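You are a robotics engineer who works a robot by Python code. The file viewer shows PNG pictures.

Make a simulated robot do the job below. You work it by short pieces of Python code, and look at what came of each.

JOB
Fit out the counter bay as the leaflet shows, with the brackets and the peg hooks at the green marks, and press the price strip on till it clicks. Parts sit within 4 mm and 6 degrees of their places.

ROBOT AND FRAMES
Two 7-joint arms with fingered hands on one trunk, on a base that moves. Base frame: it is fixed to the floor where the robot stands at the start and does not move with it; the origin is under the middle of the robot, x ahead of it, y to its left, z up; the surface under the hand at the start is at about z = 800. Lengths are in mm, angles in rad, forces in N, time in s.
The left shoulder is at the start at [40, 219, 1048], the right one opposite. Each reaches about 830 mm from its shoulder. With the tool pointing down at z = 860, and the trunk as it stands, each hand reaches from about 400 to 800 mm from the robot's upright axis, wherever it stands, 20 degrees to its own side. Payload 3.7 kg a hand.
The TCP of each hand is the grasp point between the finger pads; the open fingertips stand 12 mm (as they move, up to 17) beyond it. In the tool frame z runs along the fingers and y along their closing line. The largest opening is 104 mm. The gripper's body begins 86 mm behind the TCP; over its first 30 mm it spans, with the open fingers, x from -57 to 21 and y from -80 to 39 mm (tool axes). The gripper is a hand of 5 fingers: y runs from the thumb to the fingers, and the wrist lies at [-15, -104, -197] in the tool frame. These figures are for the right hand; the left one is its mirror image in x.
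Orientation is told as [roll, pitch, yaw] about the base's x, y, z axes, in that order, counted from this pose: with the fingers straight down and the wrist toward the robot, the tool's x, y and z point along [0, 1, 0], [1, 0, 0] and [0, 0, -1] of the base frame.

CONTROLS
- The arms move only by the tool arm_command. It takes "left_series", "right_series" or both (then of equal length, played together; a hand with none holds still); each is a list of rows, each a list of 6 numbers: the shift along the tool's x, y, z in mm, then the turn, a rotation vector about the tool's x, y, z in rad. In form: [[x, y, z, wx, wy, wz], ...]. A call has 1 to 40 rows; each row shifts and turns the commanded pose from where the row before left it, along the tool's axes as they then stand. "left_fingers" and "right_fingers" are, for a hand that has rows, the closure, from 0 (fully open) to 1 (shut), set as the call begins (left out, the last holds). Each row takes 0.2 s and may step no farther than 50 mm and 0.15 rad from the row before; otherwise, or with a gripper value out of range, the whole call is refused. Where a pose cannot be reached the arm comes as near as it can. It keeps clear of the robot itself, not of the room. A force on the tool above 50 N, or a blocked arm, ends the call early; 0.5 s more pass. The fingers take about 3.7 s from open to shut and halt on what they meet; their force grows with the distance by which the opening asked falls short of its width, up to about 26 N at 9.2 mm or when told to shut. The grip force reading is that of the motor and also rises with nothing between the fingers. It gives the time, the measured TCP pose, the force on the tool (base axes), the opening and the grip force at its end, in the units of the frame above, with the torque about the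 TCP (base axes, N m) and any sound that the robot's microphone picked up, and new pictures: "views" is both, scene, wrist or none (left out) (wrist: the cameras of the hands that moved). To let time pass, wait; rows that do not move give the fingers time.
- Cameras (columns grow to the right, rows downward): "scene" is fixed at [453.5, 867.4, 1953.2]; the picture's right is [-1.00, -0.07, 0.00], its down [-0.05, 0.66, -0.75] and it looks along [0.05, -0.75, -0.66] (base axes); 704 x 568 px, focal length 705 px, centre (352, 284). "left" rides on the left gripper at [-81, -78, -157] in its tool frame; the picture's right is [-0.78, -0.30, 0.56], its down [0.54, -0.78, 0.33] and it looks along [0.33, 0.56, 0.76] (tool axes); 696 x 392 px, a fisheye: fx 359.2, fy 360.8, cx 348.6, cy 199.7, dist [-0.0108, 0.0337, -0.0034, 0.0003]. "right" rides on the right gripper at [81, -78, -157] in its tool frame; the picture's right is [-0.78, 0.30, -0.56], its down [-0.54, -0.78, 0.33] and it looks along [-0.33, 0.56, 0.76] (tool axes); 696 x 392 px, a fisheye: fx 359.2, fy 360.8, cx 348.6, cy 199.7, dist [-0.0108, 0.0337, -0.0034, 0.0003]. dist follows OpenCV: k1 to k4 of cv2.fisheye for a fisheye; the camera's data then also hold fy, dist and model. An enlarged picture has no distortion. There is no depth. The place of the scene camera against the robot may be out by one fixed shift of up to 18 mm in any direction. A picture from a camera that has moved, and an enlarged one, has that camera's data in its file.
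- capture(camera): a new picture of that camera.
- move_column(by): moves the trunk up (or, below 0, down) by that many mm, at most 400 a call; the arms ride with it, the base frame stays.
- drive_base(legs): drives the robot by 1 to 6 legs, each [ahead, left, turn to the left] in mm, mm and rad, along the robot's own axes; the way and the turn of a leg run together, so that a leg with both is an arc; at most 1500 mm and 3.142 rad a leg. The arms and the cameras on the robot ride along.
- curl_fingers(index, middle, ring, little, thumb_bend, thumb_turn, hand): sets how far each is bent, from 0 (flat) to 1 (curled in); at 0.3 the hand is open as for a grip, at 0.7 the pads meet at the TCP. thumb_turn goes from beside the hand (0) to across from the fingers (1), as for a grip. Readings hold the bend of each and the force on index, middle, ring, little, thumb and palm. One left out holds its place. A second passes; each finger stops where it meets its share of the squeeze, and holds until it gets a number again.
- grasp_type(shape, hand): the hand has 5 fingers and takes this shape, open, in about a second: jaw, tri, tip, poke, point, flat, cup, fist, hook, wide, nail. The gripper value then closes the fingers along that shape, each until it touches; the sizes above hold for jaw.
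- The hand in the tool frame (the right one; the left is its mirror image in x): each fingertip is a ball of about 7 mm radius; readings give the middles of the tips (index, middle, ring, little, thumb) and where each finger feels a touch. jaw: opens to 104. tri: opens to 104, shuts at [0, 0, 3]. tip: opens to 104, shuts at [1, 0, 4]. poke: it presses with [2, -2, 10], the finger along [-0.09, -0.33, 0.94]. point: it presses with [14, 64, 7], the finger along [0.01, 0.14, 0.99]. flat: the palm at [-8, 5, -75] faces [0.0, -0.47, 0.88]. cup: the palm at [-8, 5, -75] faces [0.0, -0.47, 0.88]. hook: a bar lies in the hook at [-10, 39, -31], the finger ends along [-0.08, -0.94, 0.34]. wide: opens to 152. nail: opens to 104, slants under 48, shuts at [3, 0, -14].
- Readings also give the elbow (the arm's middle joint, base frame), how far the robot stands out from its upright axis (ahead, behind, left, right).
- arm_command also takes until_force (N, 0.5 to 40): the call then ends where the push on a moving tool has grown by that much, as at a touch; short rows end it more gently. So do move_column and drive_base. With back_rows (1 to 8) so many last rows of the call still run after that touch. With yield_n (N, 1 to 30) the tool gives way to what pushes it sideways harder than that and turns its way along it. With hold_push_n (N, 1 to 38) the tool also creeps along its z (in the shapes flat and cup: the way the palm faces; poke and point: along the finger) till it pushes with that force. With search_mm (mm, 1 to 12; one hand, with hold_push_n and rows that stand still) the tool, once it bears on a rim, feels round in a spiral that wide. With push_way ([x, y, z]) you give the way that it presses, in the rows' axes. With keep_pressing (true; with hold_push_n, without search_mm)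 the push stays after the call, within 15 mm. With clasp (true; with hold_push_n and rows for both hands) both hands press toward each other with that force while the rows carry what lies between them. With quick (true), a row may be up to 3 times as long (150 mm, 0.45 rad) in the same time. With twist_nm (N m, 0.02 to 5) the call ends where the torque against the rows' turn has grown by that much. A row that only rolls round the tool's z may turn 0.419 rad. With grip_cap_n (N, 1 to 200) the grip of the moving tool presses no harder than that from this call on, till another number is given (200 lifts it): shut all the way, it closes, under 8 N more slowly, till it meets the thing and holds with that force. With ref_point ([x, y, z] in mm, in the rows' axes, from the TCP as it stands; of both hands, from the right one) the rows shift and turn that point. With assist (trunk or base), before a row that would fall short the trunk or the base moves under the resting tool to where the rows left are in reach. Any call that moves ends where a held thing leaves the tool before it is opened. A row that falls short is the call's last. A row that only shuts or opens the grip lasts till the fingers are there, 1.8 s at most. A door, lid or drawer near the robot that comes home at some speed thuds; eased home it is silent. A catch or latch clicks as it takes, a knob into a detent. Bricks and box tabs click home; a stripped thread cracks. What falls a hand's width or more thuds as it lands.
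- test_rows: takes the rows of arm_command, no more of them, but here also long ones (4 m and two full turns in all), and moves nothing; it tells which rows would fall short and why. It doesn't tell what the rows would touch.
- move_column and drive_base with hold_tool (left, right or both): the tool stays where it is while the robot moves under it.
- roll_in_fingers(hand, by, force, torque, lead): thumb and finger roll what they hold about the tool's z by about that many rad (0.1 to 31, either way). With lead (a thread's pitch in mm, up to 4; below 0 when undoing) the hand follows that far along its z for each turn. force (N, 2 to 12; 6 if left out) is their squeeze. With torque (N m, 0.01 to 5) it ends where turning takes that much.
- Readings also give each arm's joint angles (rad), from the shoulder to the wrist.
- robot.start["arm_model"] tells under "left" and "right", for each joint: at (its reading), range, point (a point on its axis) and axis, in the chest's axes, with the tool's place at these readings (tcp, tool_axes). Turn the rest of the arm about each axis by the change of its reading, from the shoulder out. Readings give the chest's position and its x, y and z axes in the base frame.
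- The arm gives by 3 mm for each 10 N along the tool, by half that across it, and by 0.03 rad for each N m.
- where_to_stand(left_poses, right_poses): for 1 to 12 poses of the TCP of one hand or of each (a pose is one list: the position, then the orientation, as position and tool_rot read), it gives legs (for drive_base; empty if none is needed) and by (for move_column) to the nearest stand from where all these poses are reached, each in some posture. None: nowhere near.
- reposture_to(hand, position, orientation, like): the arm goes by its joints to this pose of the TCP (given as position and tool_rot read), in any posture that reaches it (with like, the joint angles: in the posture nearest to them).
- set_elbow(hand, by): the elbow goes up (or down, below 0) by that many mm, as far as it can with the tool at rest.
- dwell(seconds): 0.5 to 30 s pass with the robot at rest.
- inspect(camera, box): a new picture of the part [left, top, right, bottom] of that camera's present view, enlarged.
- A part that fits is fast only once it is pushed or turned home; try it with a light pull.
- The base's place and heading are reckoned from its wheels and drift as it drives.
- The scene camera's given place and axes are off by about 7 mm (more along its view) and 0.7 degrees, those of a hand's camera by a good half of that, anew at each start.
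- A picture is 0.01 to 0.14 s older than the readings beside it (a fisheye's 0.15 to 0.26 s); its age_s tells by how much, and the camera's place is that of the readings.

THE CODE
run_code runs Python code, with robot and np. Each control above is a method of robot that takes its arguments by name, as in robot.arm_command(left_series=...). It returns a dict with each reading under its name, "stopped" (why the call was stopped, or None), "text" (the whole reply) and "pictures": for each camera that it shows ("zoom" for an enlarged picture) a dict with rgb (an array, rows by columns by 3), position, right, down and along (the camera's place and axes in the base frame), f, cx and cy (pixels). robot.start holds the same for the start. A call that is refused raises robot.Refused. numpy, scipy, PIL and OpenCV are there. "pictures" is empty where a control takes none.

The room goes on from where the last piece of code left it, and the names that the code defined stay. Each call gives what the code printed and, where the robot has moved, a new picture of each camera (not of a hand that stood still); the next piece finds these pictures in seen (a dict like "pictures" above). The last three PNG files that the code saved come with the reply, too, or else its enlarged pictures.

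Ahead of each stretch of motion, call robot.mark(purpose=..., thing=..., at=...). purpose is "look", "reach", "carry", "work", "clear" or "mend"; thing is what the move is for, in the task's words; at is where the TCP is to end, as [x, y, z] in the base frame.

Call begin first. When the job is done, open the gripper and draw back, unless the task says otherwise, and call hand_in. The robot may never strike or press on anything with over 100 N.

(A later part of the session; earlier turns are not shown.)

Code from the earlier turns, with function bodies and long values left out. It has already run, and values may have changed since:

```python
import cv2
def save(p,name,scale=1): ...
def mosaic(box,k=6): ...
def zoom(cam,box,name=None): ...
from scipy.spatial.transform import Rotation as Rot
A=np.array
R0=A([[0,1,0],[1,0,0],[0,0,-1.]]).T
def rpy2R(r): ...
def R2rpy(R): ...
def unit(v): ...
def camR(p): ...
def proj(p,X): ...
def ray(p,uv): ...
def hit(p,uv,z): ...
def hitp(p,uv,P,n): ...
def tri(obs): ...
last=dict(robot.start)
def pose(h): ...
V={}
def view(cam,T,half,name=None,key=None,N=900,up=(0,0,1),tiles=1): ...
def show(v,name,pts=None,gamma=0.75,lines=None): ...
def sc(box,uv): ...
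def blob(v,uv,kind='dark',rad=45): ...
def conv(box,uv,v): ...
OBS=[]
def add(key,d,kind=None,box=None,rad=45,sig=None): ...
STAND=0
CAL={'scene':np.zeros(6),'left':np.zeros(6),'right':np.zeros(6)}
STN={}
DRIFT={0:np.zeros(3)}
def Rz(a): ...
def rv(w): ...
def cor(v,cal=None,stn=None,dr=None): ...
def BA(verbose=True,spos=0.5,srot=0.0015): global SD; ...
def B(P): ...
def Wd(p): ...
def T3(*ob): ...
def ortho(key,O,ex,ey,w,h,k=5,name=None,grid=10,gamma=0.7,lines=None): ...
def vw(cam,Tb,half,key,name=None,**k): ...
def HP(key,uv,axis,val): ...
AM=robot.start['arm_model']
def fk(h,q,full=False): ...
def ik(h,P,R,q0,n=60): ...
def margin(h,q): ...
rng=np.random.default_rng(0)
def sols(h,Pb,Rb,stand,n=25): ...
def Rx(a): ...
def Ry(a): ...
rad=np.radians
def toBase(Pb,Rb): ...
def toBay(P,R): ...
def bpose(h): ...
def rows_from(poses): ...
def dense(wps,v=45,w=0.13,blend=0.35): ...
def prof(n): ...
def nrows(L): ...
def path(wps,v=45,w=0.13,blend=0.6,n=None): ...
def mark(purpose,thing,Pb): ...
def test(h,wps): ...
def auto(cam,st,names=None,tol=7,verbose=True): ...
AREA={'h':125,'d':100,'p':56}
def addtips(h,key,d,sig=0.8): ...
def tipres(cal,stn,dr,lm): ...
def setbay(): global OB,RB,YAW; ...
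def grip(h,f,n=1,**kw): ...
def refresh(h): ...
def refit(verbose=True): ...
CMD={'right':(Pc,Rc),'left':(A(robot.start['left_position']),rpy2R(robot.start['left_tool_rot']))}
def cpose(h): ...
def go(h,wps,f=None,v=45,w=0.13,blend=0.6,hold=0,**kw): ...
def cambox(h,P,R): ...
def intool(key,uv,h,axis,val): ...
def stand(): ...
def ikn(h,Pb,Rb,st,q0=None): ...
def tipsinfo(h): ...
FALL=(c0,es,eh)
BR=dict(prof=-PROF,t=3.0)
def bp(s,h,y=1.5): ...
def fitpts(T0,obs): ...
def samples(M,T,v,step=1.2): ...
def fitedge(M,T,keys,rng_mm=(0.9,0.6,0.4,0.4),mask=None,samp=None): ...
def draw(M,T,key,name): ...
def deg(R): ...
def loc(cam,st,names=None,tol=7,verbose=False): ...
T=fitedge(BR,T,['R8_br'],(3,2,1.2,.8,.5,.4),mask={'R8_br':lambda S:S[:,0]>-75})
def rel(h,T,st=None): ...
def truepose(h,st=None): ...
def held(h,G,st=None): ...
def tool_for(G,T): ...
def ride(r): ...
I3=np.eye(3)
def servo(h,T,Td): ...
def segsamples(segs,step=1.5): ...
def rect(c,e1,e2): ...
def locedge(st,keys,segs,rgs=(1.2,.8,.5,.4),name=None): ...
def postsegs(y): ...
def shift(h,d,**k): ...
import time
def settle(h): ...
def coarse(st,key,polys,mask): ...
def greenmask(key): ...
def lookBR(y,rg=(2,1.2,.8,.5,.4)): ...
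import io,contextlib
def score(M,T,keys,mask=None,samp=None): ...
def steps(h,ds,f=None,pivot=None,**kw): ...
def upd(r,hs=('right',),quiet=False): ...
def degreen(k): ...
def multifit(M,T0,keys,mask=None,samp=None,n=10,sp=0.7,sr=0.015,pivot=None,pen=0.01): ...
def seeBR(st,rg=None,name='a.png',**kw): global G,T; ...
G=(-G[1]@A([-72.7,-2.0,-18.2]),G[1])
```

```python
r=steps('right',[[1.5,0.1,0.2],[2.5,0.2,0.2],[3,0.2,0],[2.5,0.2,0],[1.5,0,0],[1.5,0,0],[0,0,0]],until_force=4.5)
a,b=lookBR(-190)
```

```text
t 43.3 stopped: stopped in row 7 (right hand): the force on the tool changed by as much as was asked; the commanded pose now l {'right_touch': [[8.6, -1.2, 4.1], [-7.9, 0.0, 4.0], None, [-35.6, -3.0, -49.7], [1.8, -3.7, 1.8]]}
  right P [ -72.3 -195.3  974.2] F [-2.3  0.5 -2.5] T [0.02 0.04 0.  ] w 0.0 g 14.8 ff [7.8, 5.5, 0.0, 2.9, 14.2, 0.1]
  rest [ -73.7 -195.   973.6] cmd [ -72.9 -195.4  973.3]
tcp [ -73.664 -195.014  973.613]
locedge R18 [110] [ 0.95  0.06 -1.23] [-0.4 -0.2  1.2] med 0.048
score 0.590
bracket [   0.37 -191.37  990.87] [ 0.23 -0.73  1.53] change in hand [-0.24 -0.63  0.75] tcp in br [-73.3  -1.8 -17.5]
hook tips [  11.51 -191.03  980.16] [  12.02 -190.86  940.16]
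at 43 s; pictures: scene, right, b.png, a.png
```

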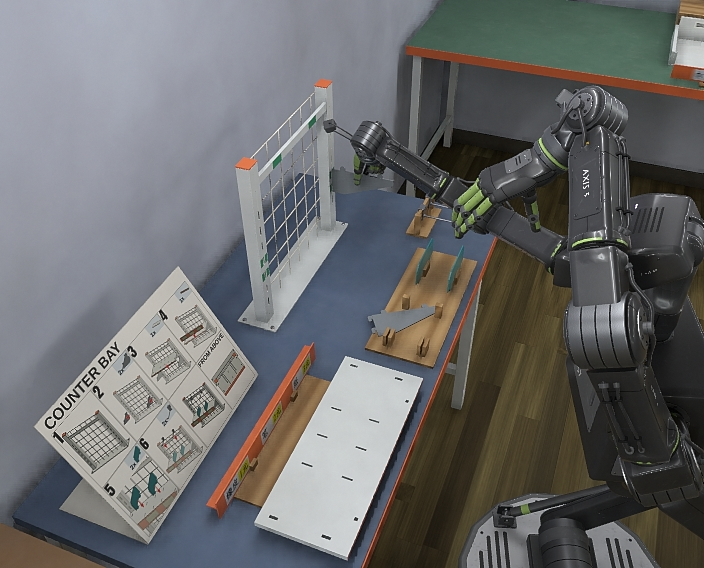

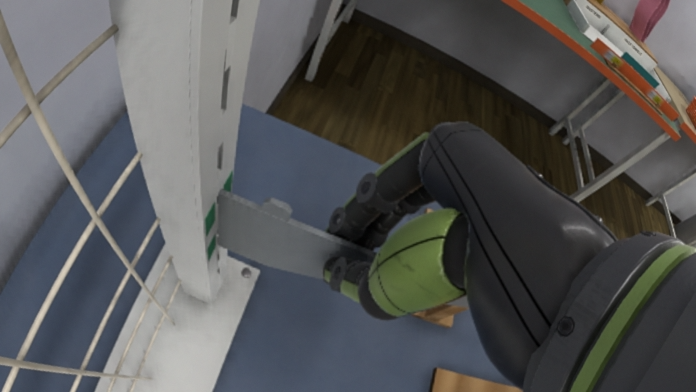

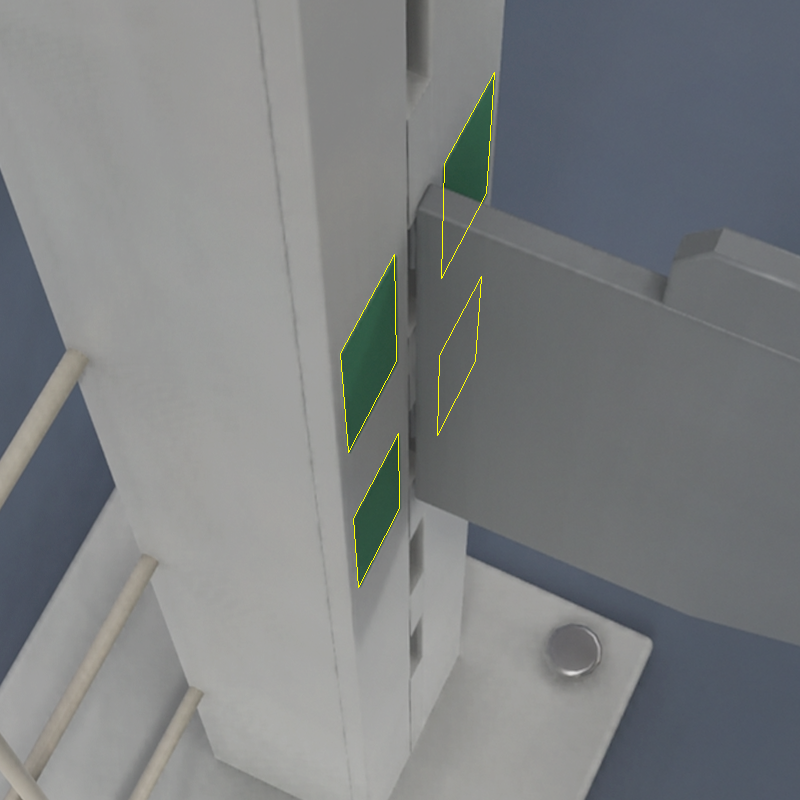

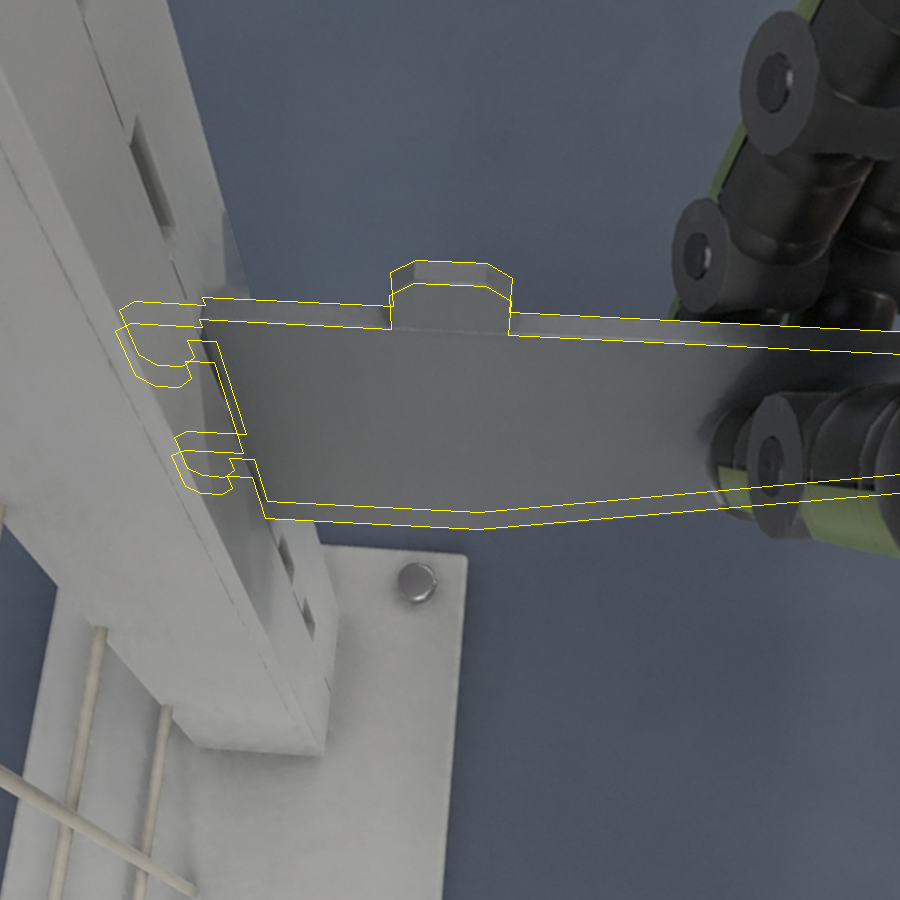

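```python
r=steps('right',[[0,1,-1.5],[0,1,-2.5],[0,0.7,-2.5],[0,0,-2.5],[0,0,-1.5],[0,0,-1.5],[0,0,-1],[0,0,0]],until_force=5)
a,b=lookBR(-190)
vw('scene',[-50,-190,955],80,'S19_br',None,N=900); draw(BR,(A([0.3,-190,980.8]),I3),'S19_br','c.png')
```

```text
t 45.0 stopped:  {'right_touch': [[8.7, -1.2, 4.5], [-8.0, -0.3, 3.7], None, None, [1.3, -3.9, 2.2]]}
  right P [ -72.9 -191.8  962.4] F [-3.3 -0.5 -0.3] T [ 0.01  0.03 -0.03] w 0.0 g 15.1 ff [8.6, 5.7, 0.0, 0.1, 14.1, 0.0]
  rest [ -73.4 -191.6  962.8] cmd [ -72.9 -192.7  960.3]
tcp [ -73.433 -191.584  962.764]
locedge R19 [122] [ 0.63 -0.32 -1.  ] [-0.1  0.   1.6] med 0.058
score 0.584
bracket [   0.19 -190.11  980.92] [ 0.3  -0.06 -0.16] change in hand [ 0.13  0.9  -1.57] tcp in br [-72.9  -2.2 -19.1]
hook tips [  11.2  -190.09  970.08] [  11.24 -189.88  930.08]
at 45 s; pictures: scene, right, b.png, a.png, c.png
```

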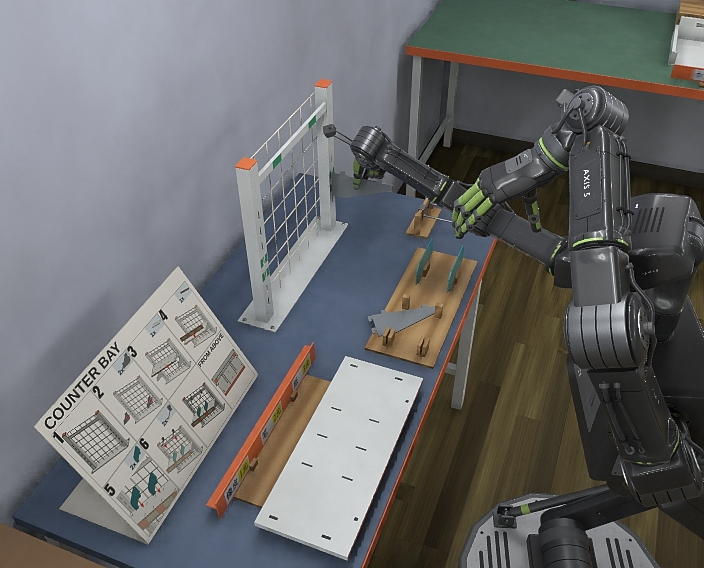

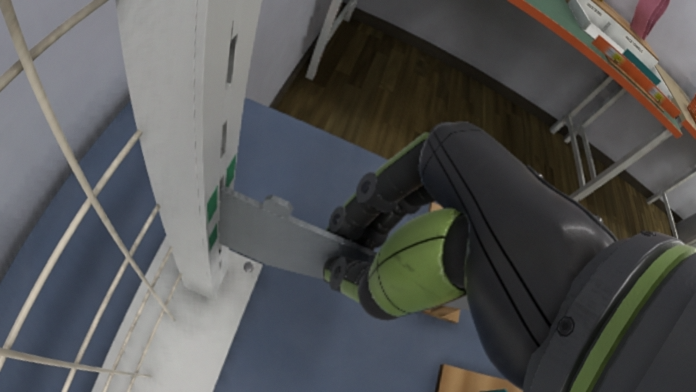

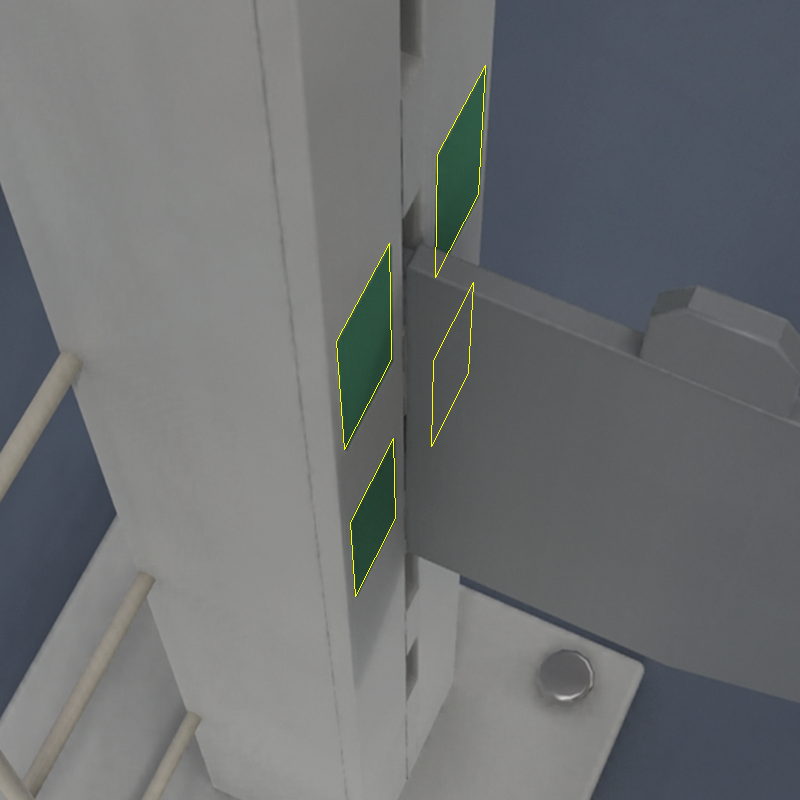

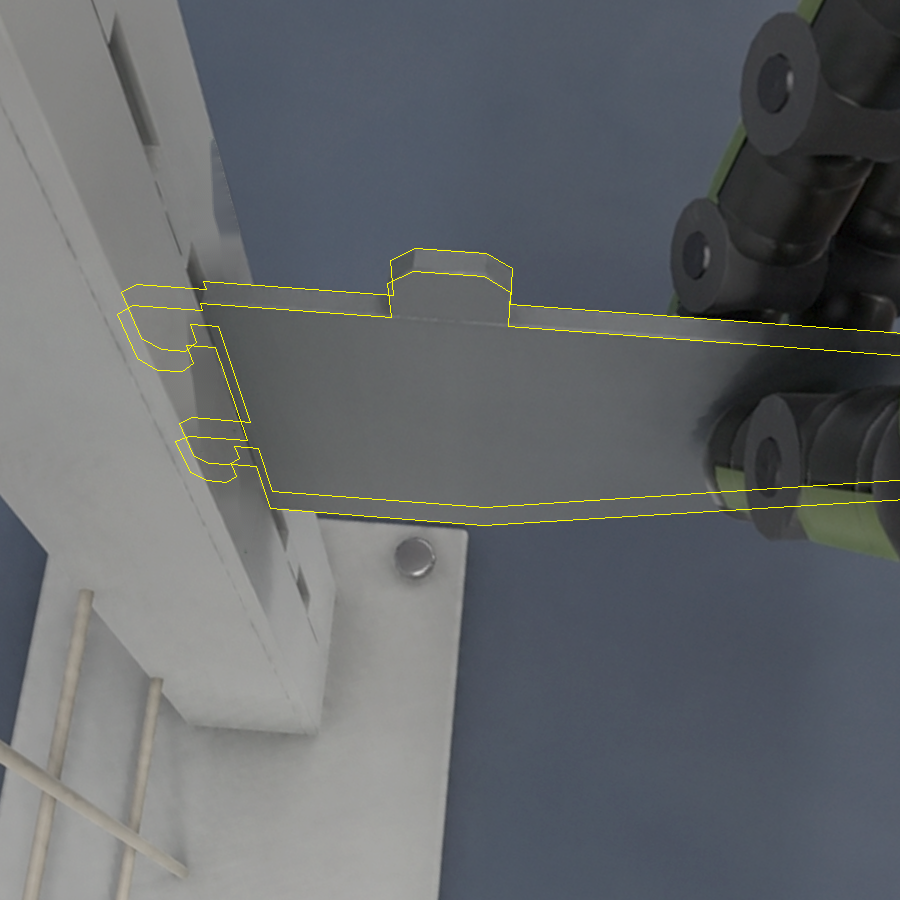

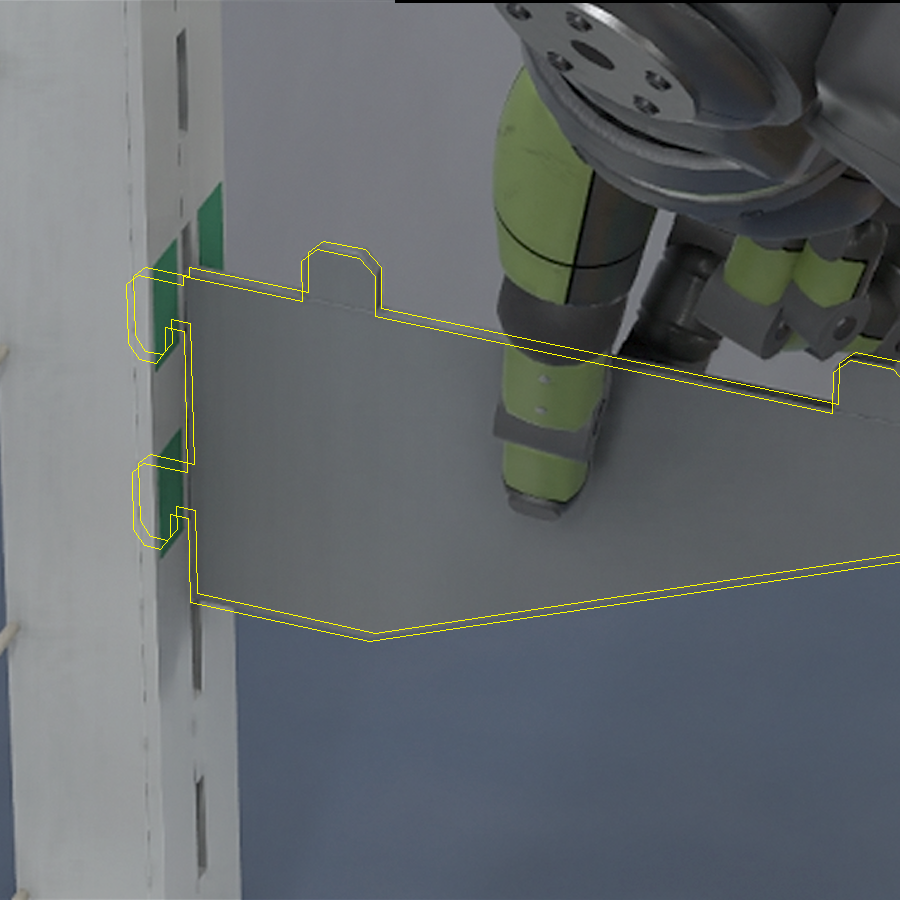

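```python
c0,es,eh=FALL
TF=(A([c0[0],c0[1],808.2]),np.stack([-es,A([0,0,1.]),-eh],1)); print(np.linalg.det(TF[1]))
yn=-(0.196*es+0.98*eh); Rn=Rz(np.arctan2(yn[1],yn[0]))@R0; Pn=c0+63*es+28*eh; Pn[2]=812; print(Pn,deg(Rn@R0.T))
GL=(Rn.T@(TF[0]-Pn),Rn.T@TF[1])
Rr=Rz(-np.pi/2)@Rx(rad(15))@R0; GR=(Rr.T@-A([-82,-1.6,-17]),Rr.T)
def shelfgrip(C,a=65,yaw=0):
    C=A(C,float); out={}
    for h,sg in(('right',-1),('left',1)):
        z=A([0,-sg*np.sin(rad(a)),-np.cos(rad(a))]); y=A([0,sg*np.cos(rad(a)),-np.sin(rad(a))]); R=Rz(sg*rad(yaw))@np.stack([np.cross(y,z),y,z],1)
        out[h]=(C+[0,sg*200,0],R)
    return out
TH=(A([-170,60,1000.]),Rx(rad(50)))
def report(st,tasks,n=8):
    print('stand',np.round(st,2))
    for nm,h,(P,R) in tasks:
        s=sols(h,P,R,st,n); print('  ',nm,h,len(s),*([round(s[0][0],2),s[0][1].round(2),s[0][2].round(0)] if s else ''))
sp=shelfgrip([-310,480,837]); spl=shelfgrip([-90,0,987])
tasks=[('nail','left',(Pn,Rn)),('hand','left',tool_for(GL,TH)),('hand','right',tool_for(GR,TH)),('insL','right',tool_for(GR,([0,190,991],I3))),('shelf','left',sp['left']),('shelf','right',sp['right'])]
t0=time.time()
for st in [(-740,250,0.1,1050),(-720,200,0,1100),(-730,280,0,1150),(-730,200,0.2,1100)]: report(st,tasks)
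for st in [(-620,0,0,1150),(-640,100,-0.15,1200)]: report(st,[('place',h,spl[h]) for h in spl])
print(time.time()-t0)
```

```text
1.0
[-287.206   87.526  812.   ] [  0.     0.   -45.31]
stand [-740.   250.     0.1 1050. ]
   nail left 5 0.3 [ 1.66 -0.1  -1.8   1.47  1.19 -0.87  0.89] [-405.  453. 1073.]
   hand left 5 0.5 [ 1.39  0.1  -1.22  1.26  2.06 -0.67 -0.64] [-411.  519. 1000.]
   hand right 4 0.57 [ 2.14  1.09 -1.83  1.9  -1.28  1.43 -0.49] [-511. -219. 1136.]
   insL right 3 0.24 [ 1.93 -0.14 -2.21  0.54 -1.47  1.77 -0.89] [-389.  126. 1150.]
   shelf left 5 0.51 [ 1.59  1.19 -1.72  1.21  2.11 -1.5   1.45] [-614.  773. 1050.]
   shelf right 2 0.14 [ 1.19  0.7  -1.22  1.97  1.47 -1.3   2.86] [-421. -127.  961.]
stand [-720  200    0 1100]
   nail left 6 0.58 [ 1.09  0.18 -1.34  1.75  0.72 -1.27  0.7 ] [-397.  458.  959.]
   hand left 5 0.82 [ 1.28  0.43 -1.26  1.57  2.04 -0.56 -0.62] [-394.  536. 1020.]
   hand right 6 0.55 [ 1.83  0.89 -1.6   1.96 -1.44  1.38 -0.3 ] [-472. -252. 1156.]
   insL right 0
   shelf left 3 0.58 [ 1.61  1.36 -1.93  1.13  2.19 -1.43  1.22] [-593.  727. 1096.]
   shelf right 2 0.23 [ 0.81  0.29 -0.94  1.85  1.09 -1.57  2.77] [-448.  -94.  897.]
stand [-730  280    0 1150]
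   nail left 5 0.34 [ 1.15 -0.06 -1.54  1.4  -2.44  1.07 -2.36] [-402.  461. 1021.]
   hand left 5 0.6 [ 1.3   0.2  -1.42  1.34  2.19 -0.42 -0.81] [-386.  545. 1067.]
   hand right 7 0.58 [ 1.97  1.07 -1.94  1.94 -1.42  1.19 -0.56] [-530. -206. 1210.]
   insL right 5 0.29 [ 1.75 -0.11 -2.04  0.68 -1.71  1.68 -0.76] [-380.  117. 1197.]
   shelf left 5 0.74 [ 1.42  1.32 -1.83  1.36 -1.    1.2  -1.74] [-595.  804. 1130.]
   shelf right 3 0.65 [ 0.9   0.62 -1.17  1.86 -1.86  1.25 -0.5 ] [-473. -107.  991.]
stand [-730.   200.     0.2 1100. ]
   nail left 3 0.32 [ 1.6  -0.08 -1.89  1.53  1.09 -0.76  0.9 ] [-417.  443. 1102.]
code14:25: RuntimeWarning: divide by zero encountered in scalar divide
  dq*=min(1,0.4/np.abs(dq).max()); q=np.clip(q+dq,rg[:,0],rg[:,1])
   hand left 3 0.51 [ 1.28  0.11 -1.21  1.28  2.11 -0.72 -0.8 ] [-438.  500. 1014.]
   hand right 5 0.42 [ 1.51  1.15 -1.19  2.09 -1.53  1.59 -0.25] [-447. -252. 1100.]
   insL right 6 0.13 [ 1.8  -0.01 -1.9   0.73  1.37 -1.88  2.46] [-347.   78. 1166.]
   shelf left 5 0.49 [ 1.47  0.96 -1.72  0.86  2.15 -1.52  1.19] [-591.  708. 1076.]
   shelf right 3 0.52 [ 0.83  0.58 -0.95  1.99 -1.97  1.45 -0.23] [-410. -121.  924.]
stand [-620    0    0 1150]
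   place right 7 0.58 [ 1.51  0.92 -1.42  1.42  1.95 -1.42  2.06] [-371. -457. 1140.]
   place left 6 0.66 [ 1.64  0.91 -1.63  1.43  2.05 -1.34  2.03] [-370.  460. 1163.]
stand [-640.    100.     -0.15 1200.  ]
   place right 6 0.42 [ 1.38  0.64 -1.26  0.87 -1.33  1.59 -1.5 ] [-398. -331. 1156.]
   place left 5 0.77 [ 1.58  0.93 -1.69  1.55  1.96 -1.13  2.23] [-328.  523. 1198.]
1.7389435768127441
at 45 s; pictures: none, as the robot has not moved
```

```python
def follow(h,wps,st,q0):
    x,y,th,zc=st; rg=A(AM[h]['range']); q=A(q0,float).copy(); mid=rg.mean(1);half=(rg[:,1]-rg[:,0])/2
    P,R=fk(h,q); cur=(Rz(th)@P+[x,y,zc],Rz(th)@R); out=[]
    for wp in wps:
        worst=0;mm=9
        for Pb,Rb in path([cur,wp],30,0.1)[1:]:
            P=Rz(-th)@(A(Pb)-[x,y,zc]);R=Rz(-th)@Rb
            for it in range(5):
                p,r,pts,ax=fk(h,q,True); e=np.concatenate([(P-p)/300,Rot.from_matrix(R@r.T).as_rotvec()])
                J=np.concatenate([np.cross(ax,p-pts)/300,ax],1).T; Jp=J.T@np.linalg.inv(J@J.T+2e-3*np.eye(6)); dq=Jp@e
                if it<3: u=(q-mid)/half; dq+=(np.eye(7)-Jp@J)@(-0.25*u**7-0.01*u)
                q=np.clip(q+dq*min(1,.25/(np.abs(dq).max()+1e-9)),rg[:,0],rg[:,1])
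            worst=max(worst,np.linalg.norm(e));mm=min(mm,margin(h,q))
        out.append((worst,margin(h,q),q.copy(),Rz(th)@pts[3]+[x,y,zc])); cur=wp
    return out
def up(T,dz): return (A(T[0],float)+[0,0,dz],T[1])
for st in [(-730,280,0,1100),(-730,280,0.1,1100),(-720,320,0,1100),(-700,300,-0.1,1120),(-740,290,0.2,1080),(-720,265,0.31,1050)]:
    print(st)
    for nm,o in zip(['pre','nail','up','hand','shelfup','shelf'],follow('left',[up((Pn,Rn),100),(Pn,Rn),up((Pn,Rn),70),tool_for(GL,TH),up(sp['left'],100),sp['left']],st,last['left_joint angles'])): print('  L',nm,round(o[0],3),round(o[1],2),o[2].round(2),o[3].round(0))
    for nm,o in zip(['hand','insL','shelf'],follow('right',[tool_for(GR,TH),tool_for(GR,([0,190,991],I3)),sp['right']],st,last['right_joint angles'])): print('  R',nm,round(o[0],3),round(o[1],2),o[2].round(2),o[3].round(0))
```

```text
(-730, 280, 0, 1100)
  L pre 0.0 0.35 [ 1.68 -0.05 -1.66  1.51  1.18 -1.04  0.92] [-375.  464. 1132.]
  L nail 0.0 0.34 [ 1.41 -0.06 -1.68  1.46  0.91 -1.01  0.92] [-378.  462. 1046.]
  L up 0.0 0.35 [ 1.47 -0.05 -1.53  1.51  1.   -1.16  0.85] [-375.  465. 1070.]
  L hand 0.0 0.55 [ 1.19  0.14 -1.1   1.37  1.74 -0.66 -0.5 ] [-392.  529.  990.]
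  L shelfup 0.0 0.32 [ 1.06  1.37 -0.9   1.46  1.95 -1.68  1.69] [-615.  809. 1072.]
  L shelf 0.0 0.56 [ 0.88  1.35 -1.    1.42  1.94 -1.44  1.55] [-616.  807. 1053.]
  R hand 0.054 0.4 [ 1.61  1.06 -1.33  1.9   1.66 -1.53  2.61] [-518. -205. 1112.]
  R insL 0.0 0.23 [ 1.79 -0.11 -1.9   0.64  1.33 -1.78  2.3 ] [-382.  116. 1162.]
  R shelf 0.0 0.25 [ 1.28  0.69 -1.5   1.92  1.5  -1.08  2.75] [-442. -123. 1029.]
(-730, 280, 0.1, 1100)
  L pre 0.0 0.23 [ 1.66 -0.17 -1.64  1.41  1.21 -1.03  0.83] [-398.  461. 1127.]
  L nail 0.0 0.23 [ 1.38 -0.18 -1.67  1.36  0.94 -0.99  0.83] [-402.  459. 1041.]
  L up 0.0 0.23 [ 1.45 -0.17 -1.52  1.41  1.01 -1.14  0.77] [-399.  461. 1065.]
  L hand 0.0 0.39 [ 1.18 -0.01 -1.06  1.24  1.77 -0.73 -0.61] [-414.  513.  989.]
  L shelfup 0.0 0.29 [ 1.24  1.2  -1.05  1.38  1.91 -1.71  1.68] [-614.  805. 1066.]
  L shelf 0.0 0.52 [ 1.08  1.19 -1.15  1.34  1.89 -1.49  1.55] [-617.  802. 1042.]
  R hand 0.05 0.37 [ 1.53  1.21 -1.22  1.98  1.65 -1.56  2.63] [-510. -208. 1103.]
  R insL 0.0 0.2 [ 1.83  0.08 -1.93  0.87  1.37 -1.81  2.43] [-360.   91. 1176.]
  R shelf 0.0 0.2 [ 1.29  0.83 -1.52  2.01  1.49 -1.04  2.81] [-426. -129. 1039.]
(-720, 320, 0, 1100)
  L pre 0.0 0.22 [ 1.67 -0.18 -1.65  1.39  1.18 -1.06  0.93] [-372.  464. 1130.]
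  L nail 0.0 0.22 [ 1.39 -0.19 -1.67  1.34  0.91 -1.03  0.92] [-377.  463. 1043.]
  L up 0.0 0.22 [ 1.46 -0.18 -1.52  1.39  0.98 -1.17  0.86] [-373.  465. 1067.]
  L hand 0.0 0.45 [ 1.21  0.05 -1.14  1.32  1.69 -0.61 -0.45] [-379.  539.  997.]
  L shelfup 0.0 0.39 [ 1.    1.4  -0.86  1.63  1.96 -1.61  1.81] [-613.  851. 1073.]
  L shelf 0.0 0.63 [ 0.82  1.37 -0.96  1.59  1.92 -1.37  1.68] [-614.  849. 1055.]
  R hand 0.043 0.44 [ 1.54  1.16 -1.24  1.9   1.67 -1.56  2.51] [-536. -181. 1103.]
  R insL 0.0 0.22 [ 1.83  0.06 -1.9   0.89  1.34 -1.78  2.38] [-370.  102. 1175.]
  R shelf 0.0 0.32 [ 1.3   0.82 -1.53  1.99  1.55 -1.05  2.68] [-457. -116. 1040.]
(-700, 300, -0.1, 1120)
  L pre 0.0 0.39 [ 1.67 -0.01 -1.71  1.63  1.08 -1.08  1.12] [-325.  462. 1149.]
  L nail 0.0 0.39 [ 1.38 -0.01 -1.72  1.56  0.8  -1.07  1.11] [-331.  461. 1056.]
  L up 0.0 0.4 [ 1.44  0.   -1.57  1.62  0.9  -1.21  1.02] [-327.  465. 1078.]
  L hand 0.0 0.72 [ 1.26  0.31 -1.32  1.57  1.66 -0.41 -0.26] [-336.  566. 1031.]
  L shelfup 0.0 0.6 [ 0.78  1.71 -0.89  1.7   2.14 -1.41  1.63] [-616.  832. 1148.]
  L shelf 0.0 0.75 [ 0.67  1.62 -1.05  1.64  2.11 -1.17  1.5 ] [-597.  831. 1124.]
  R hand 0.044 0.43 [ 1.57  1.03 -1.34  1.94  1.64 -1.49  2.57] [-528. -199. 1125.]
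  R insL 0.0 0.24 [ 1.78 -0.11 -1.89  0.81  1.33 -1.77  2.4 ] [-370.  102. 1181.]
  R shelf 0.0 0.29 [ 1.19  0.64 -1.47  1.94  1.44 -1.11  2.71] [-452. -119. 1025.]
(-740, 290, 0.2, 1080)
  L pre 0.0 0.07 [ 1.68 -0.33 -1.59  1.22  1.31 -1.02  0.67] [-434.  454. 1112.]
  L nail 0.0 0.07 [ 1.41 -0.33 -1.64  1.2   1.04 -0.97  0.68] [-436.  452. 1031.]
  L up 0.0 0.07 [ 1.49 -0.33 -1.49  1.23  1.1  -1.11  0.64] [-433.  453. 1059.]
  L hand 0.0 0.19 [ 1.25 -0.21 -1.04  1.02  1.84 -0.8  -0.73] [-439.  492.  993.]
  L shelfup 0.0 0.28 [ 1.44  1.   -1.24  1.26  1.93 -1.72  1.69] [-614.  804. 1062.]
  L shelf 0.0 0.49 [ 1.28  1.   -1.32  1.24  1.91 -1.52  1.57] [-618.  802. 1031.]
  R hand 0.062 0.37 [ 1.48  1.35 -1.1   1.99  1.69 -1.63  2.6 ] [-512. -197. 1083.]
  R insL 0.0 0.17 [ 1.9   0.25 -1.97  0.99  1.4  -1.84  2.45] [-353.   84. 1174.]
  R shelf 0.0 0.19 [ 1.4   1.   -1.6   2.08  1.56 -1.    2.81] [-424. -129. 1049.]
(-720, 265, 0.31, 1050)
  L pre 0.0 0.05 [ 1.77 -0.35 -1.57  1.29  1.4  -1.02  0.65] [-438.  452. 1108.]
  L nail 0.0 0.05 [ 1.5  -0.36 -1.64  1.3   1.12 -0.98  0.69] [-434.  453. 1028.]
  L up 0.0 0.04 [ 1.59 -0.36 -1.49  1.3   1.2  -1.11  0.63] [-433.  453. 1057.]
  L hand 0.0 0.15 [ 1.31 -0.25 -1.06  1.06  1.89 -0.83 -0.69] [-439.  487.  980.]
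  L shelfup 0.0 0.22 [ 1.59  0.87 -1.37  1.11  1.98 -1.78  1.6 ] [-610.  774. 1058.]
  L shelf 0.0 0.42 [ 1.43  0.89 -1.44  1.13  1.96 -1.59  1.5 ] [-616.  775. 1022.]
  R hand 0.093 0.27 [ 1.58  1.49 -1.08  2.11  1.79 -1.71  2.73] [-477. -216. 1062.]
  R insL 0.0 0.14 [ 2.05  0.37 -2.09  1.18  1.55 -1.87  2.58] [-326.   61. 1182.]
  R shelf 0.003 0.0 [ 1.58  1.1  -1.72  2.24  1.55 -0.97  3.  ] [-378. -141. 1049.]
at 45 s; pictures: none, as the robot has not moved
```

```python
ST1=(-715,300,0,1050)
for nm,o in zip(['pre','nail','up','hand','shelfup','shelf'],follow('left',[up((Pn,Rn),100),(Pn,Rn),up((Pn,Rn),70),tool_for(GL,TH),up(sp['left'],60),sp['left']],ST1,last['left_joint angles'])): print('  L',nm,round(o[0],3),round(o[1],2),o[2].round(2),o[3].round(0))
mark('work','light pull on the bracket',bpose('right')[0]+[-3,0,0])
r=steps('right',[[-2,0,0],[-2,0,0],[0,0,0],[0,0,0]])
F=RB.T@A(r['right_mean force'])
if F[0]>1.5:
    s=stand(); Ph,Rh=tool_for(GR,TH); Ps=Ph-Rh[:,2]*140
    Z=Rz(s[2]-ST1[2]); sb=(Z@(Ps-[ST1[0],ST1[1],0])+[s[0],s[1],0],Z@Rh); print(sb[0])
    mark('clear','bracket',sb[0])
    steps('right',[[1.8,0,0.8],[0,0,0],[0,0,0],[0,0,1]],f=0.68)
    P,R=cpose('right'); go('right',[(P+[-15,0,55],R),sb]); print(last['right_joint angles'])
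    vw('scene',[-50,-190,955],80,'S20_br',None,N=900); draw(BR,(A([0.3,-190,980.8]),I3),'S20_br','c.png')
```

```text
L pre 0.0 0.29 [ 1.79 -0.11 -1.61  1.47  1.3  -1.09  0.92] [-369.  465. 1117.]
  L nail 0.0 0.28 [ 1.54 -0.12 -1.67  1.48  1.02 -1.06  0.97] [-362.  464. 1037.]
  L up 0.0 0.29 [ 1.61 -0.11 -1.52  1.48  1.11 -1.19  0.89] [-362.  465. 1062.]
  L hand 0.0 0.51 [ 1.3   0.11 -1.11  1.4   1.68 -0.66 -0.32] [-367.  538.  973.]
  L shelfup 0.0 0.35 [ 1.05  1.42 -0.89  1.59  1.98 -1.65  1.76] [-614.  832. 1029.]
  L shelf 0.0 0.51 [ 0.93  1.43 -0.96  1.58  1.97 -1.49  1.68] [-618.  833. 1022.]
t 45.9 stopped:  {'right_touch': [[9.0, -0.6, 3.7], [-8.7, -0.1, 4.4], None, None, [2.0, -3.3, 1.3]]}
  right P [ -74.1 -191.9  961.1] F [3.3 0.  0.1] T [ 0.    0.   -0.02] w 0.0 g 14.5 ff [8.0, 5.5, 0.1, 0.0, 13.3, 0.0]
  rest [ -74.3 -190.3  961.3] cmd [ -76.9 -192.7  960.3]
[-285.417   79.431 1074.771]
t 47.2 stopped:  {'right_touch': [None, None, None, [-38.8, -1.6, -42.4], None]}
  right P [ -73.5 -193.4  963.1] F [-0.8 -0.1  2.3] T [ 0.    0.12 -0.02] w 32.7 g 0.0 ff [0.0, 0.1, 0.0, 2.4, 0.0, 0.0]
  rest [ -75.4 -192.2  962.8] cmd [ -75.1 -192.7  962.1]
t 50.8 stopped:  
  right P [-284.2   79.5 1076.7] F [-0.3 -0.3 -0.6] T [-0.04  0.02  0.  ] w 33.0 g 0.0 ff [0.1, 0.0, 0.0, 0.1, 0.0, 0.1]
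  rows 11 rest [-285.1   80.1 1076.9] err [0.4 0.7 2.1] [ 2.  8. -4.]
[1.979, 1.225, -1.307, 1.662, 1.888, -1.913, 2.328]
at 51 s; pictures: scene, right, c.png
```

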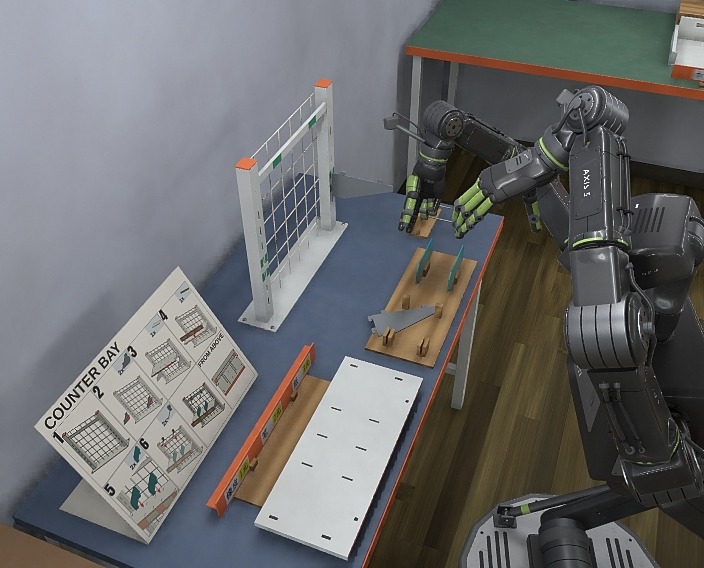

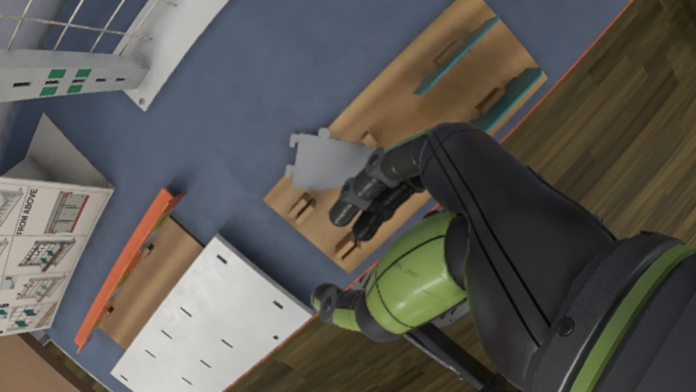

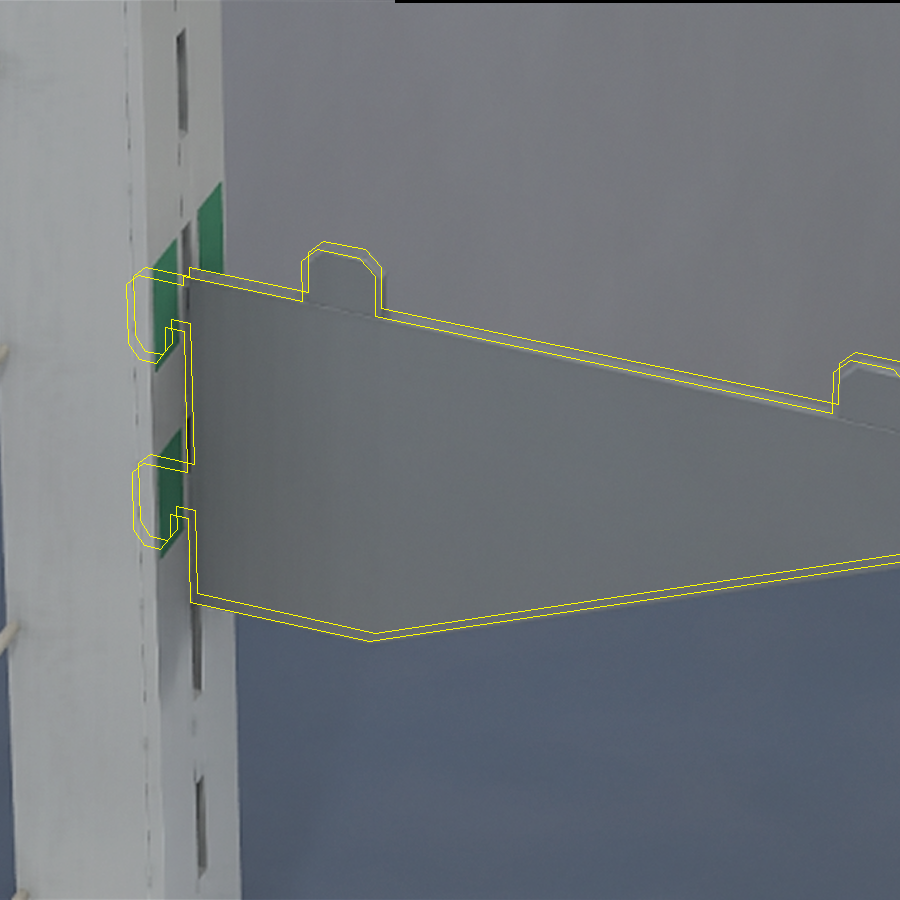

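```python
AREA['h']=95
auto('right','R20',verbose=False); refresh('left'); auto('left','L20',verbose=False)
OBS[:]=[o for o in OBS if not o[1].startswith('R10_')]
def refit(verbose=True):
    BA(False,0.8,0.002); setbay()
    if verbose:
        print(OB,YAW)
        for h in CAL: print(h,CAL[h][:3],CAL[h][3:]*1000,SD[0][h][:3])
        print({k:(s[:3].round(1).tolist(),(s[3:]*1000).round(1).tolist()) for k,s in list(STN.items())[-4:]},DRIFT)
refit()
def legto(st):
    s=stand(); dth=st[2]-s[2]; d=Rz(-(s[2]+dth/2))@A([st[0]-s[0],st[1]-s[1],0]); k=1 if abs(dth)<1e-6 else (dth/2)/np.sin(dth/2)
    return [float(d[0]*k),float(d[1]*k),float(dth)]
leg=legto(ST1); print(leg)
mark('mend','fallen bracket',Pn)
ride(upd(robot.drive_base(legs=[leg]),('left','right'))); STAND=1; DRIFT[1]=np.zeros(3); print(stand(),last['robot x, y, heading'])
settle('left');settle('right')
auto('left','L21',tol=12); auto('right','R21',tol=12)
```

```text
[ 676.745 -496.666    0.631] -0.30738272991359294
scene [-2.91  -7.032  1.739] [-1.434 -6.646  2.472] [2.695 1.22  2.014]
left [-3.324 -3.064  0.574] [-1.553 -1.305  3.01 ] [0.86  1.109 1.052]
right [-2.805 -5.685 -1.687] [-3.561  9.282  1.592] [0.443 0.434 0.541]
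{'R18': ([0.9, -0.2, -1.2], [-0.5, -0.1, 1.2]), 'R19': ([0.5, -0.5, -1.0], [-0.0, 0.0, 1.6]), 'L20': ([-0.0, 0.6, 0.0], [1.0, -0.8, 0.8]), 'R20': ([-0.1, 0.3, 0.8], [0.6, 1.1, -0.1])} {0: array([0., 0., 0.])}
[84.00428477885643, 21.2490570245396, -0.30738272991359294]
t 52.6 stopped:  
  left P [-421.4  262.  1300.4] F [0.1 0.7 0.1] T [-0.01 -0.   -0.02] w 103.3 g 0.0 ff [0.0, 0.1, 0.0, 0.1, 0.0, 0.0]
  right P [-285.4  -34.5 1077.4] F [-0.9  0.1  0.2] T [ 0.   -0.01  0.01] w 33.0 g 0.0 ff [0.0, 0.0, 0.1, 0.1, 0.0, 0.0]
(np.float64(-713.4223850392135), np.float64(299.234847596046), np.float64(-0.006019400388835266), np.float64(1049.1693762172717)) [85.0, 7.6, -0.315]
d1B [ 2.26 -0.21  0.  ] 86; d2B [ 2.17 -0.19  0.  ] 86; d2F [ 2.29 -0.04  0.  ] 86; d3B [ 2.17 -0.11  0.  ] 86; d3F [ 2.2  -0.02  0.  ] 86; gL1a [ 0.   -0.44  1.3 ] 229; gL1b [ 0.   -0.32  1.32] 229; gL2a [ 0.   -0.44  1.44] 229; gL2b [ 0.   -0.32  1.38] 228; hRB [ 1.97 -0.12  0.  ] 93; hRF [2.12 0.02 0.  ] 94; pR [2.15 0.06 0.  ] 47; 
gL1a [ 0.   -0.69  0.44] 232; gL1b [ 0.   -0.63  0.45] 232; gL2a [ 0.   -0.52  0.53] 234; gL2b [ 0.   -0.54  0.5 ] 233; hRB [0.7  0.56 0.  ] 92; hRF [0.76 0.7  0.  ] 92;
at 53 s; pictures: scene, right, left, 569_zoom.png, 571_zoom.png, 573_zoom.png
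```

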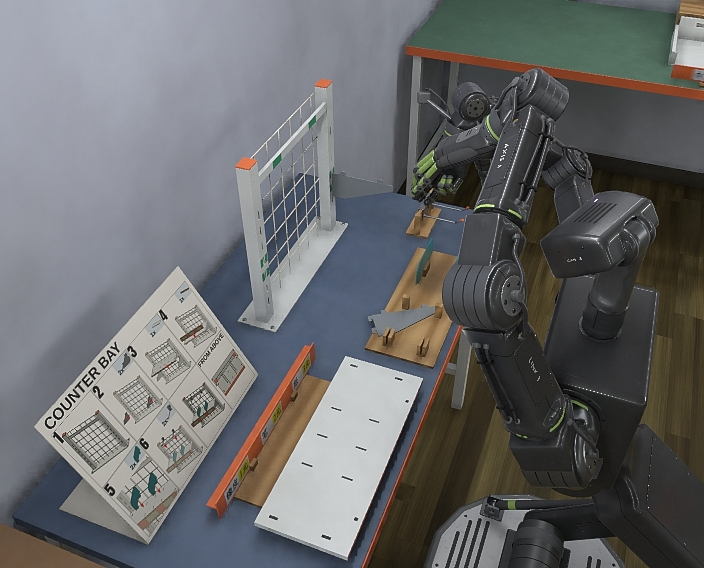

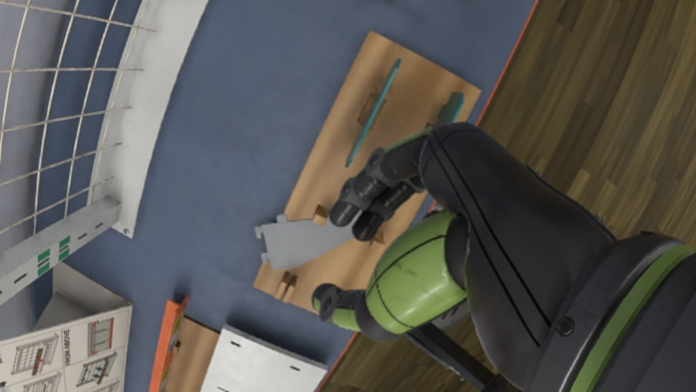

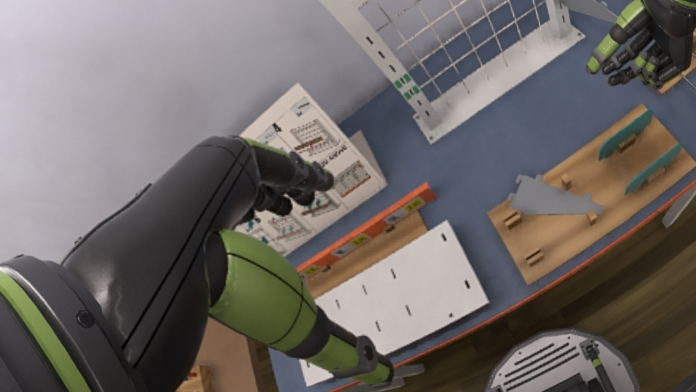

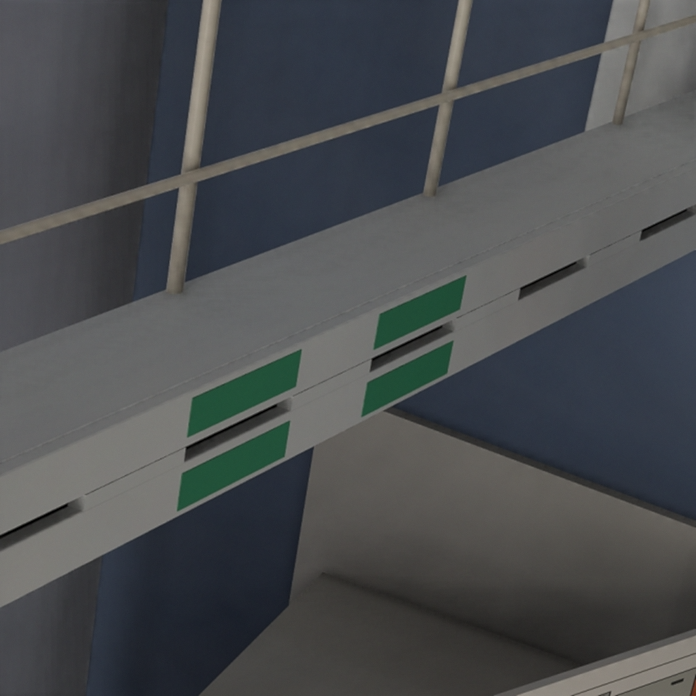

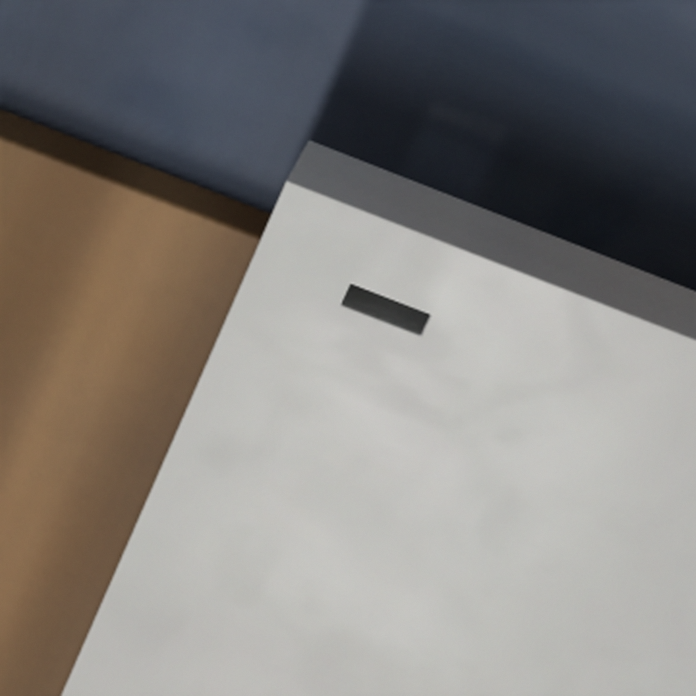

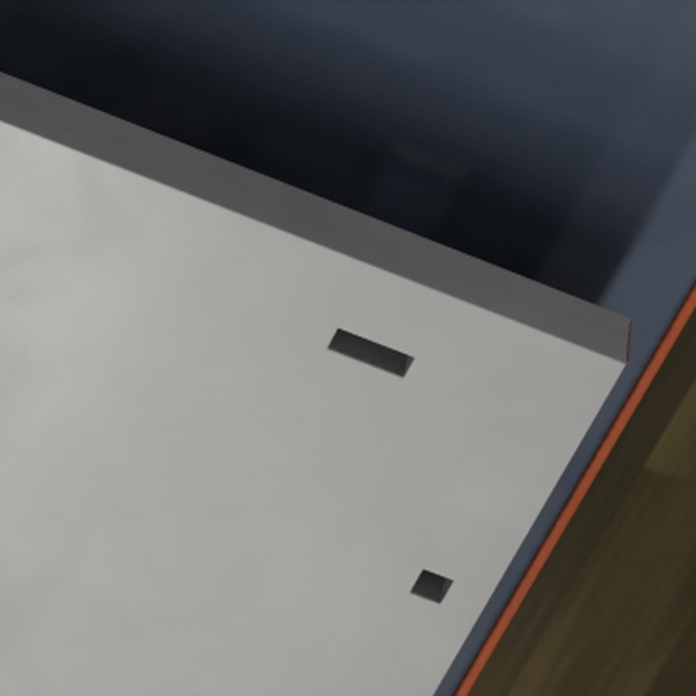

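```python
refit()
mark('mend','fallen bracket',Pn)
upd(robot.grasp_type(shape='nail',hand='left'),('left',)); tipsinfo('left'); refresh('left')
test('left',[up((Pn,Rn),55),(Pn,Rn),up((Pn,Rn),70),tool_for(GL,TH)])
```

```text
[ 676.769 -496.473    0.681] -0.3069485999585919
scene [-3.351 -6.983  1.791] [-1.424 -6.555  2.888] [2.641 1.205 1.993]
left [-3.313 -3.318  0.417] [-1.681 -1.25   2.545] [0.8   1.068 1.01 ]
right [-2.799 -5.781 -1.778] [-3.485  9.453  1.117] [0.43  0.421 0.522]
{'L20': ([0.1, 0.6, -0.1], [1.0, -0.7, 0.8]), 'R20': ([-0.2, 0.4, 0.7], [0.8, 1.5, 0.1]), 'L21': ([-0.2, 0.2, 0.3], [-0.1, -0.2, 0.2]), 'R21': ([0.2, -0.2, 0.2], [-0.6, -0.9, -0.5])} {0: array([0., 0., 0.]), 1: array([-1.613,  0.322,  0.001])}
t 53.5 stopped:  
  left P [-422.8  261.7 1300.1] F [ 0.3  0.1 -0.3] T [0.02 0.01 0.01] w 103.3 g 0.1 ff [0.0, 0.1, 0.1, 0.1, 0.0, 0.0]
  tips [[-0.9, 58.4, 2.5], [8.9, -3.3, -44.7], [24.7, -5.6, -52.5], [36.7, -8.9, -55.9], [0.0, -58.7, 2.0]] bend [0.31, 0.92, 0.93, 0.93, 0.3, 0.97]
every row is in reach
left fingertips at the last pose, as now bent (base frame): [[477.0, -393.0, 1022.0], [499.0, -318.0, 1019.0], [517.0, -312.0, 1020.0], [529.0, -310.0, 1021.0], [484.0, -302.0, 949.0]]
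at 54 s; pictures: scene
```

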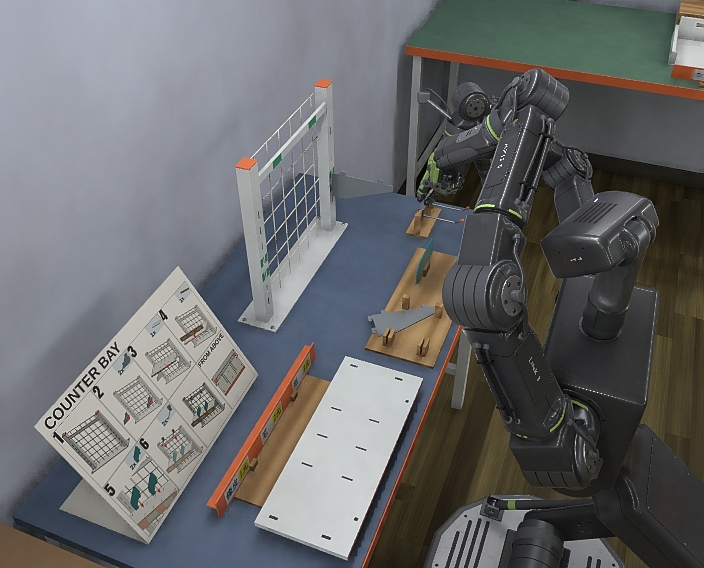

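```python
go('left',[(Pn+[-15,25,150],Rz(.12)@Rn),up((Pn,Rn),55)],f=0.37); tipsinfo('left'); print(last['left_joint angles'])
settle('left'); settle('right')
vw('left',Pn+[0,0,40],70,'L22_h','a.png',N=1000)
vw('scene',Pn+[0,0,50],100,'S22_h','b.png',N=1000)
vw('right',Pn+[0,0,50],90,'R22_h','c.png',N=1000)
auto('left','L22');
```

```text
t 57.3 stopped:  
  left P [-286.6   89.8  868.1] F [ 0.2 -1.1 -0.3] T [0.   0.05 0.02] w 65.1 g 0.2 ff [0.1, 0.0, 0.0, 0.0, 0.1, 0.1]
  rows 13 rest [-285.1   91.7  867.6] err [2.1 4.1 0.6] [4. 2. 1.]
  tips [[0.0, 39.8, -1.0], [9.0, -4.0, -46.6], [24.6, -7.1, -54.9], [36.3, -8.2, -60.8], [0.4, -40.1, -1.9]] bend [0.47, 0.93, 0.95, 0.96, 0.4, 1.0]
[1.669, -0.091, -1.621, 1.504, 1.162, -1.094, 0.944]
gL1a [0.   0.25 3.36] 225; gL1b [0.   0.4  3.27] 230;
at 57 s; pictures: scene, left, a.png, b.png, c.png
```

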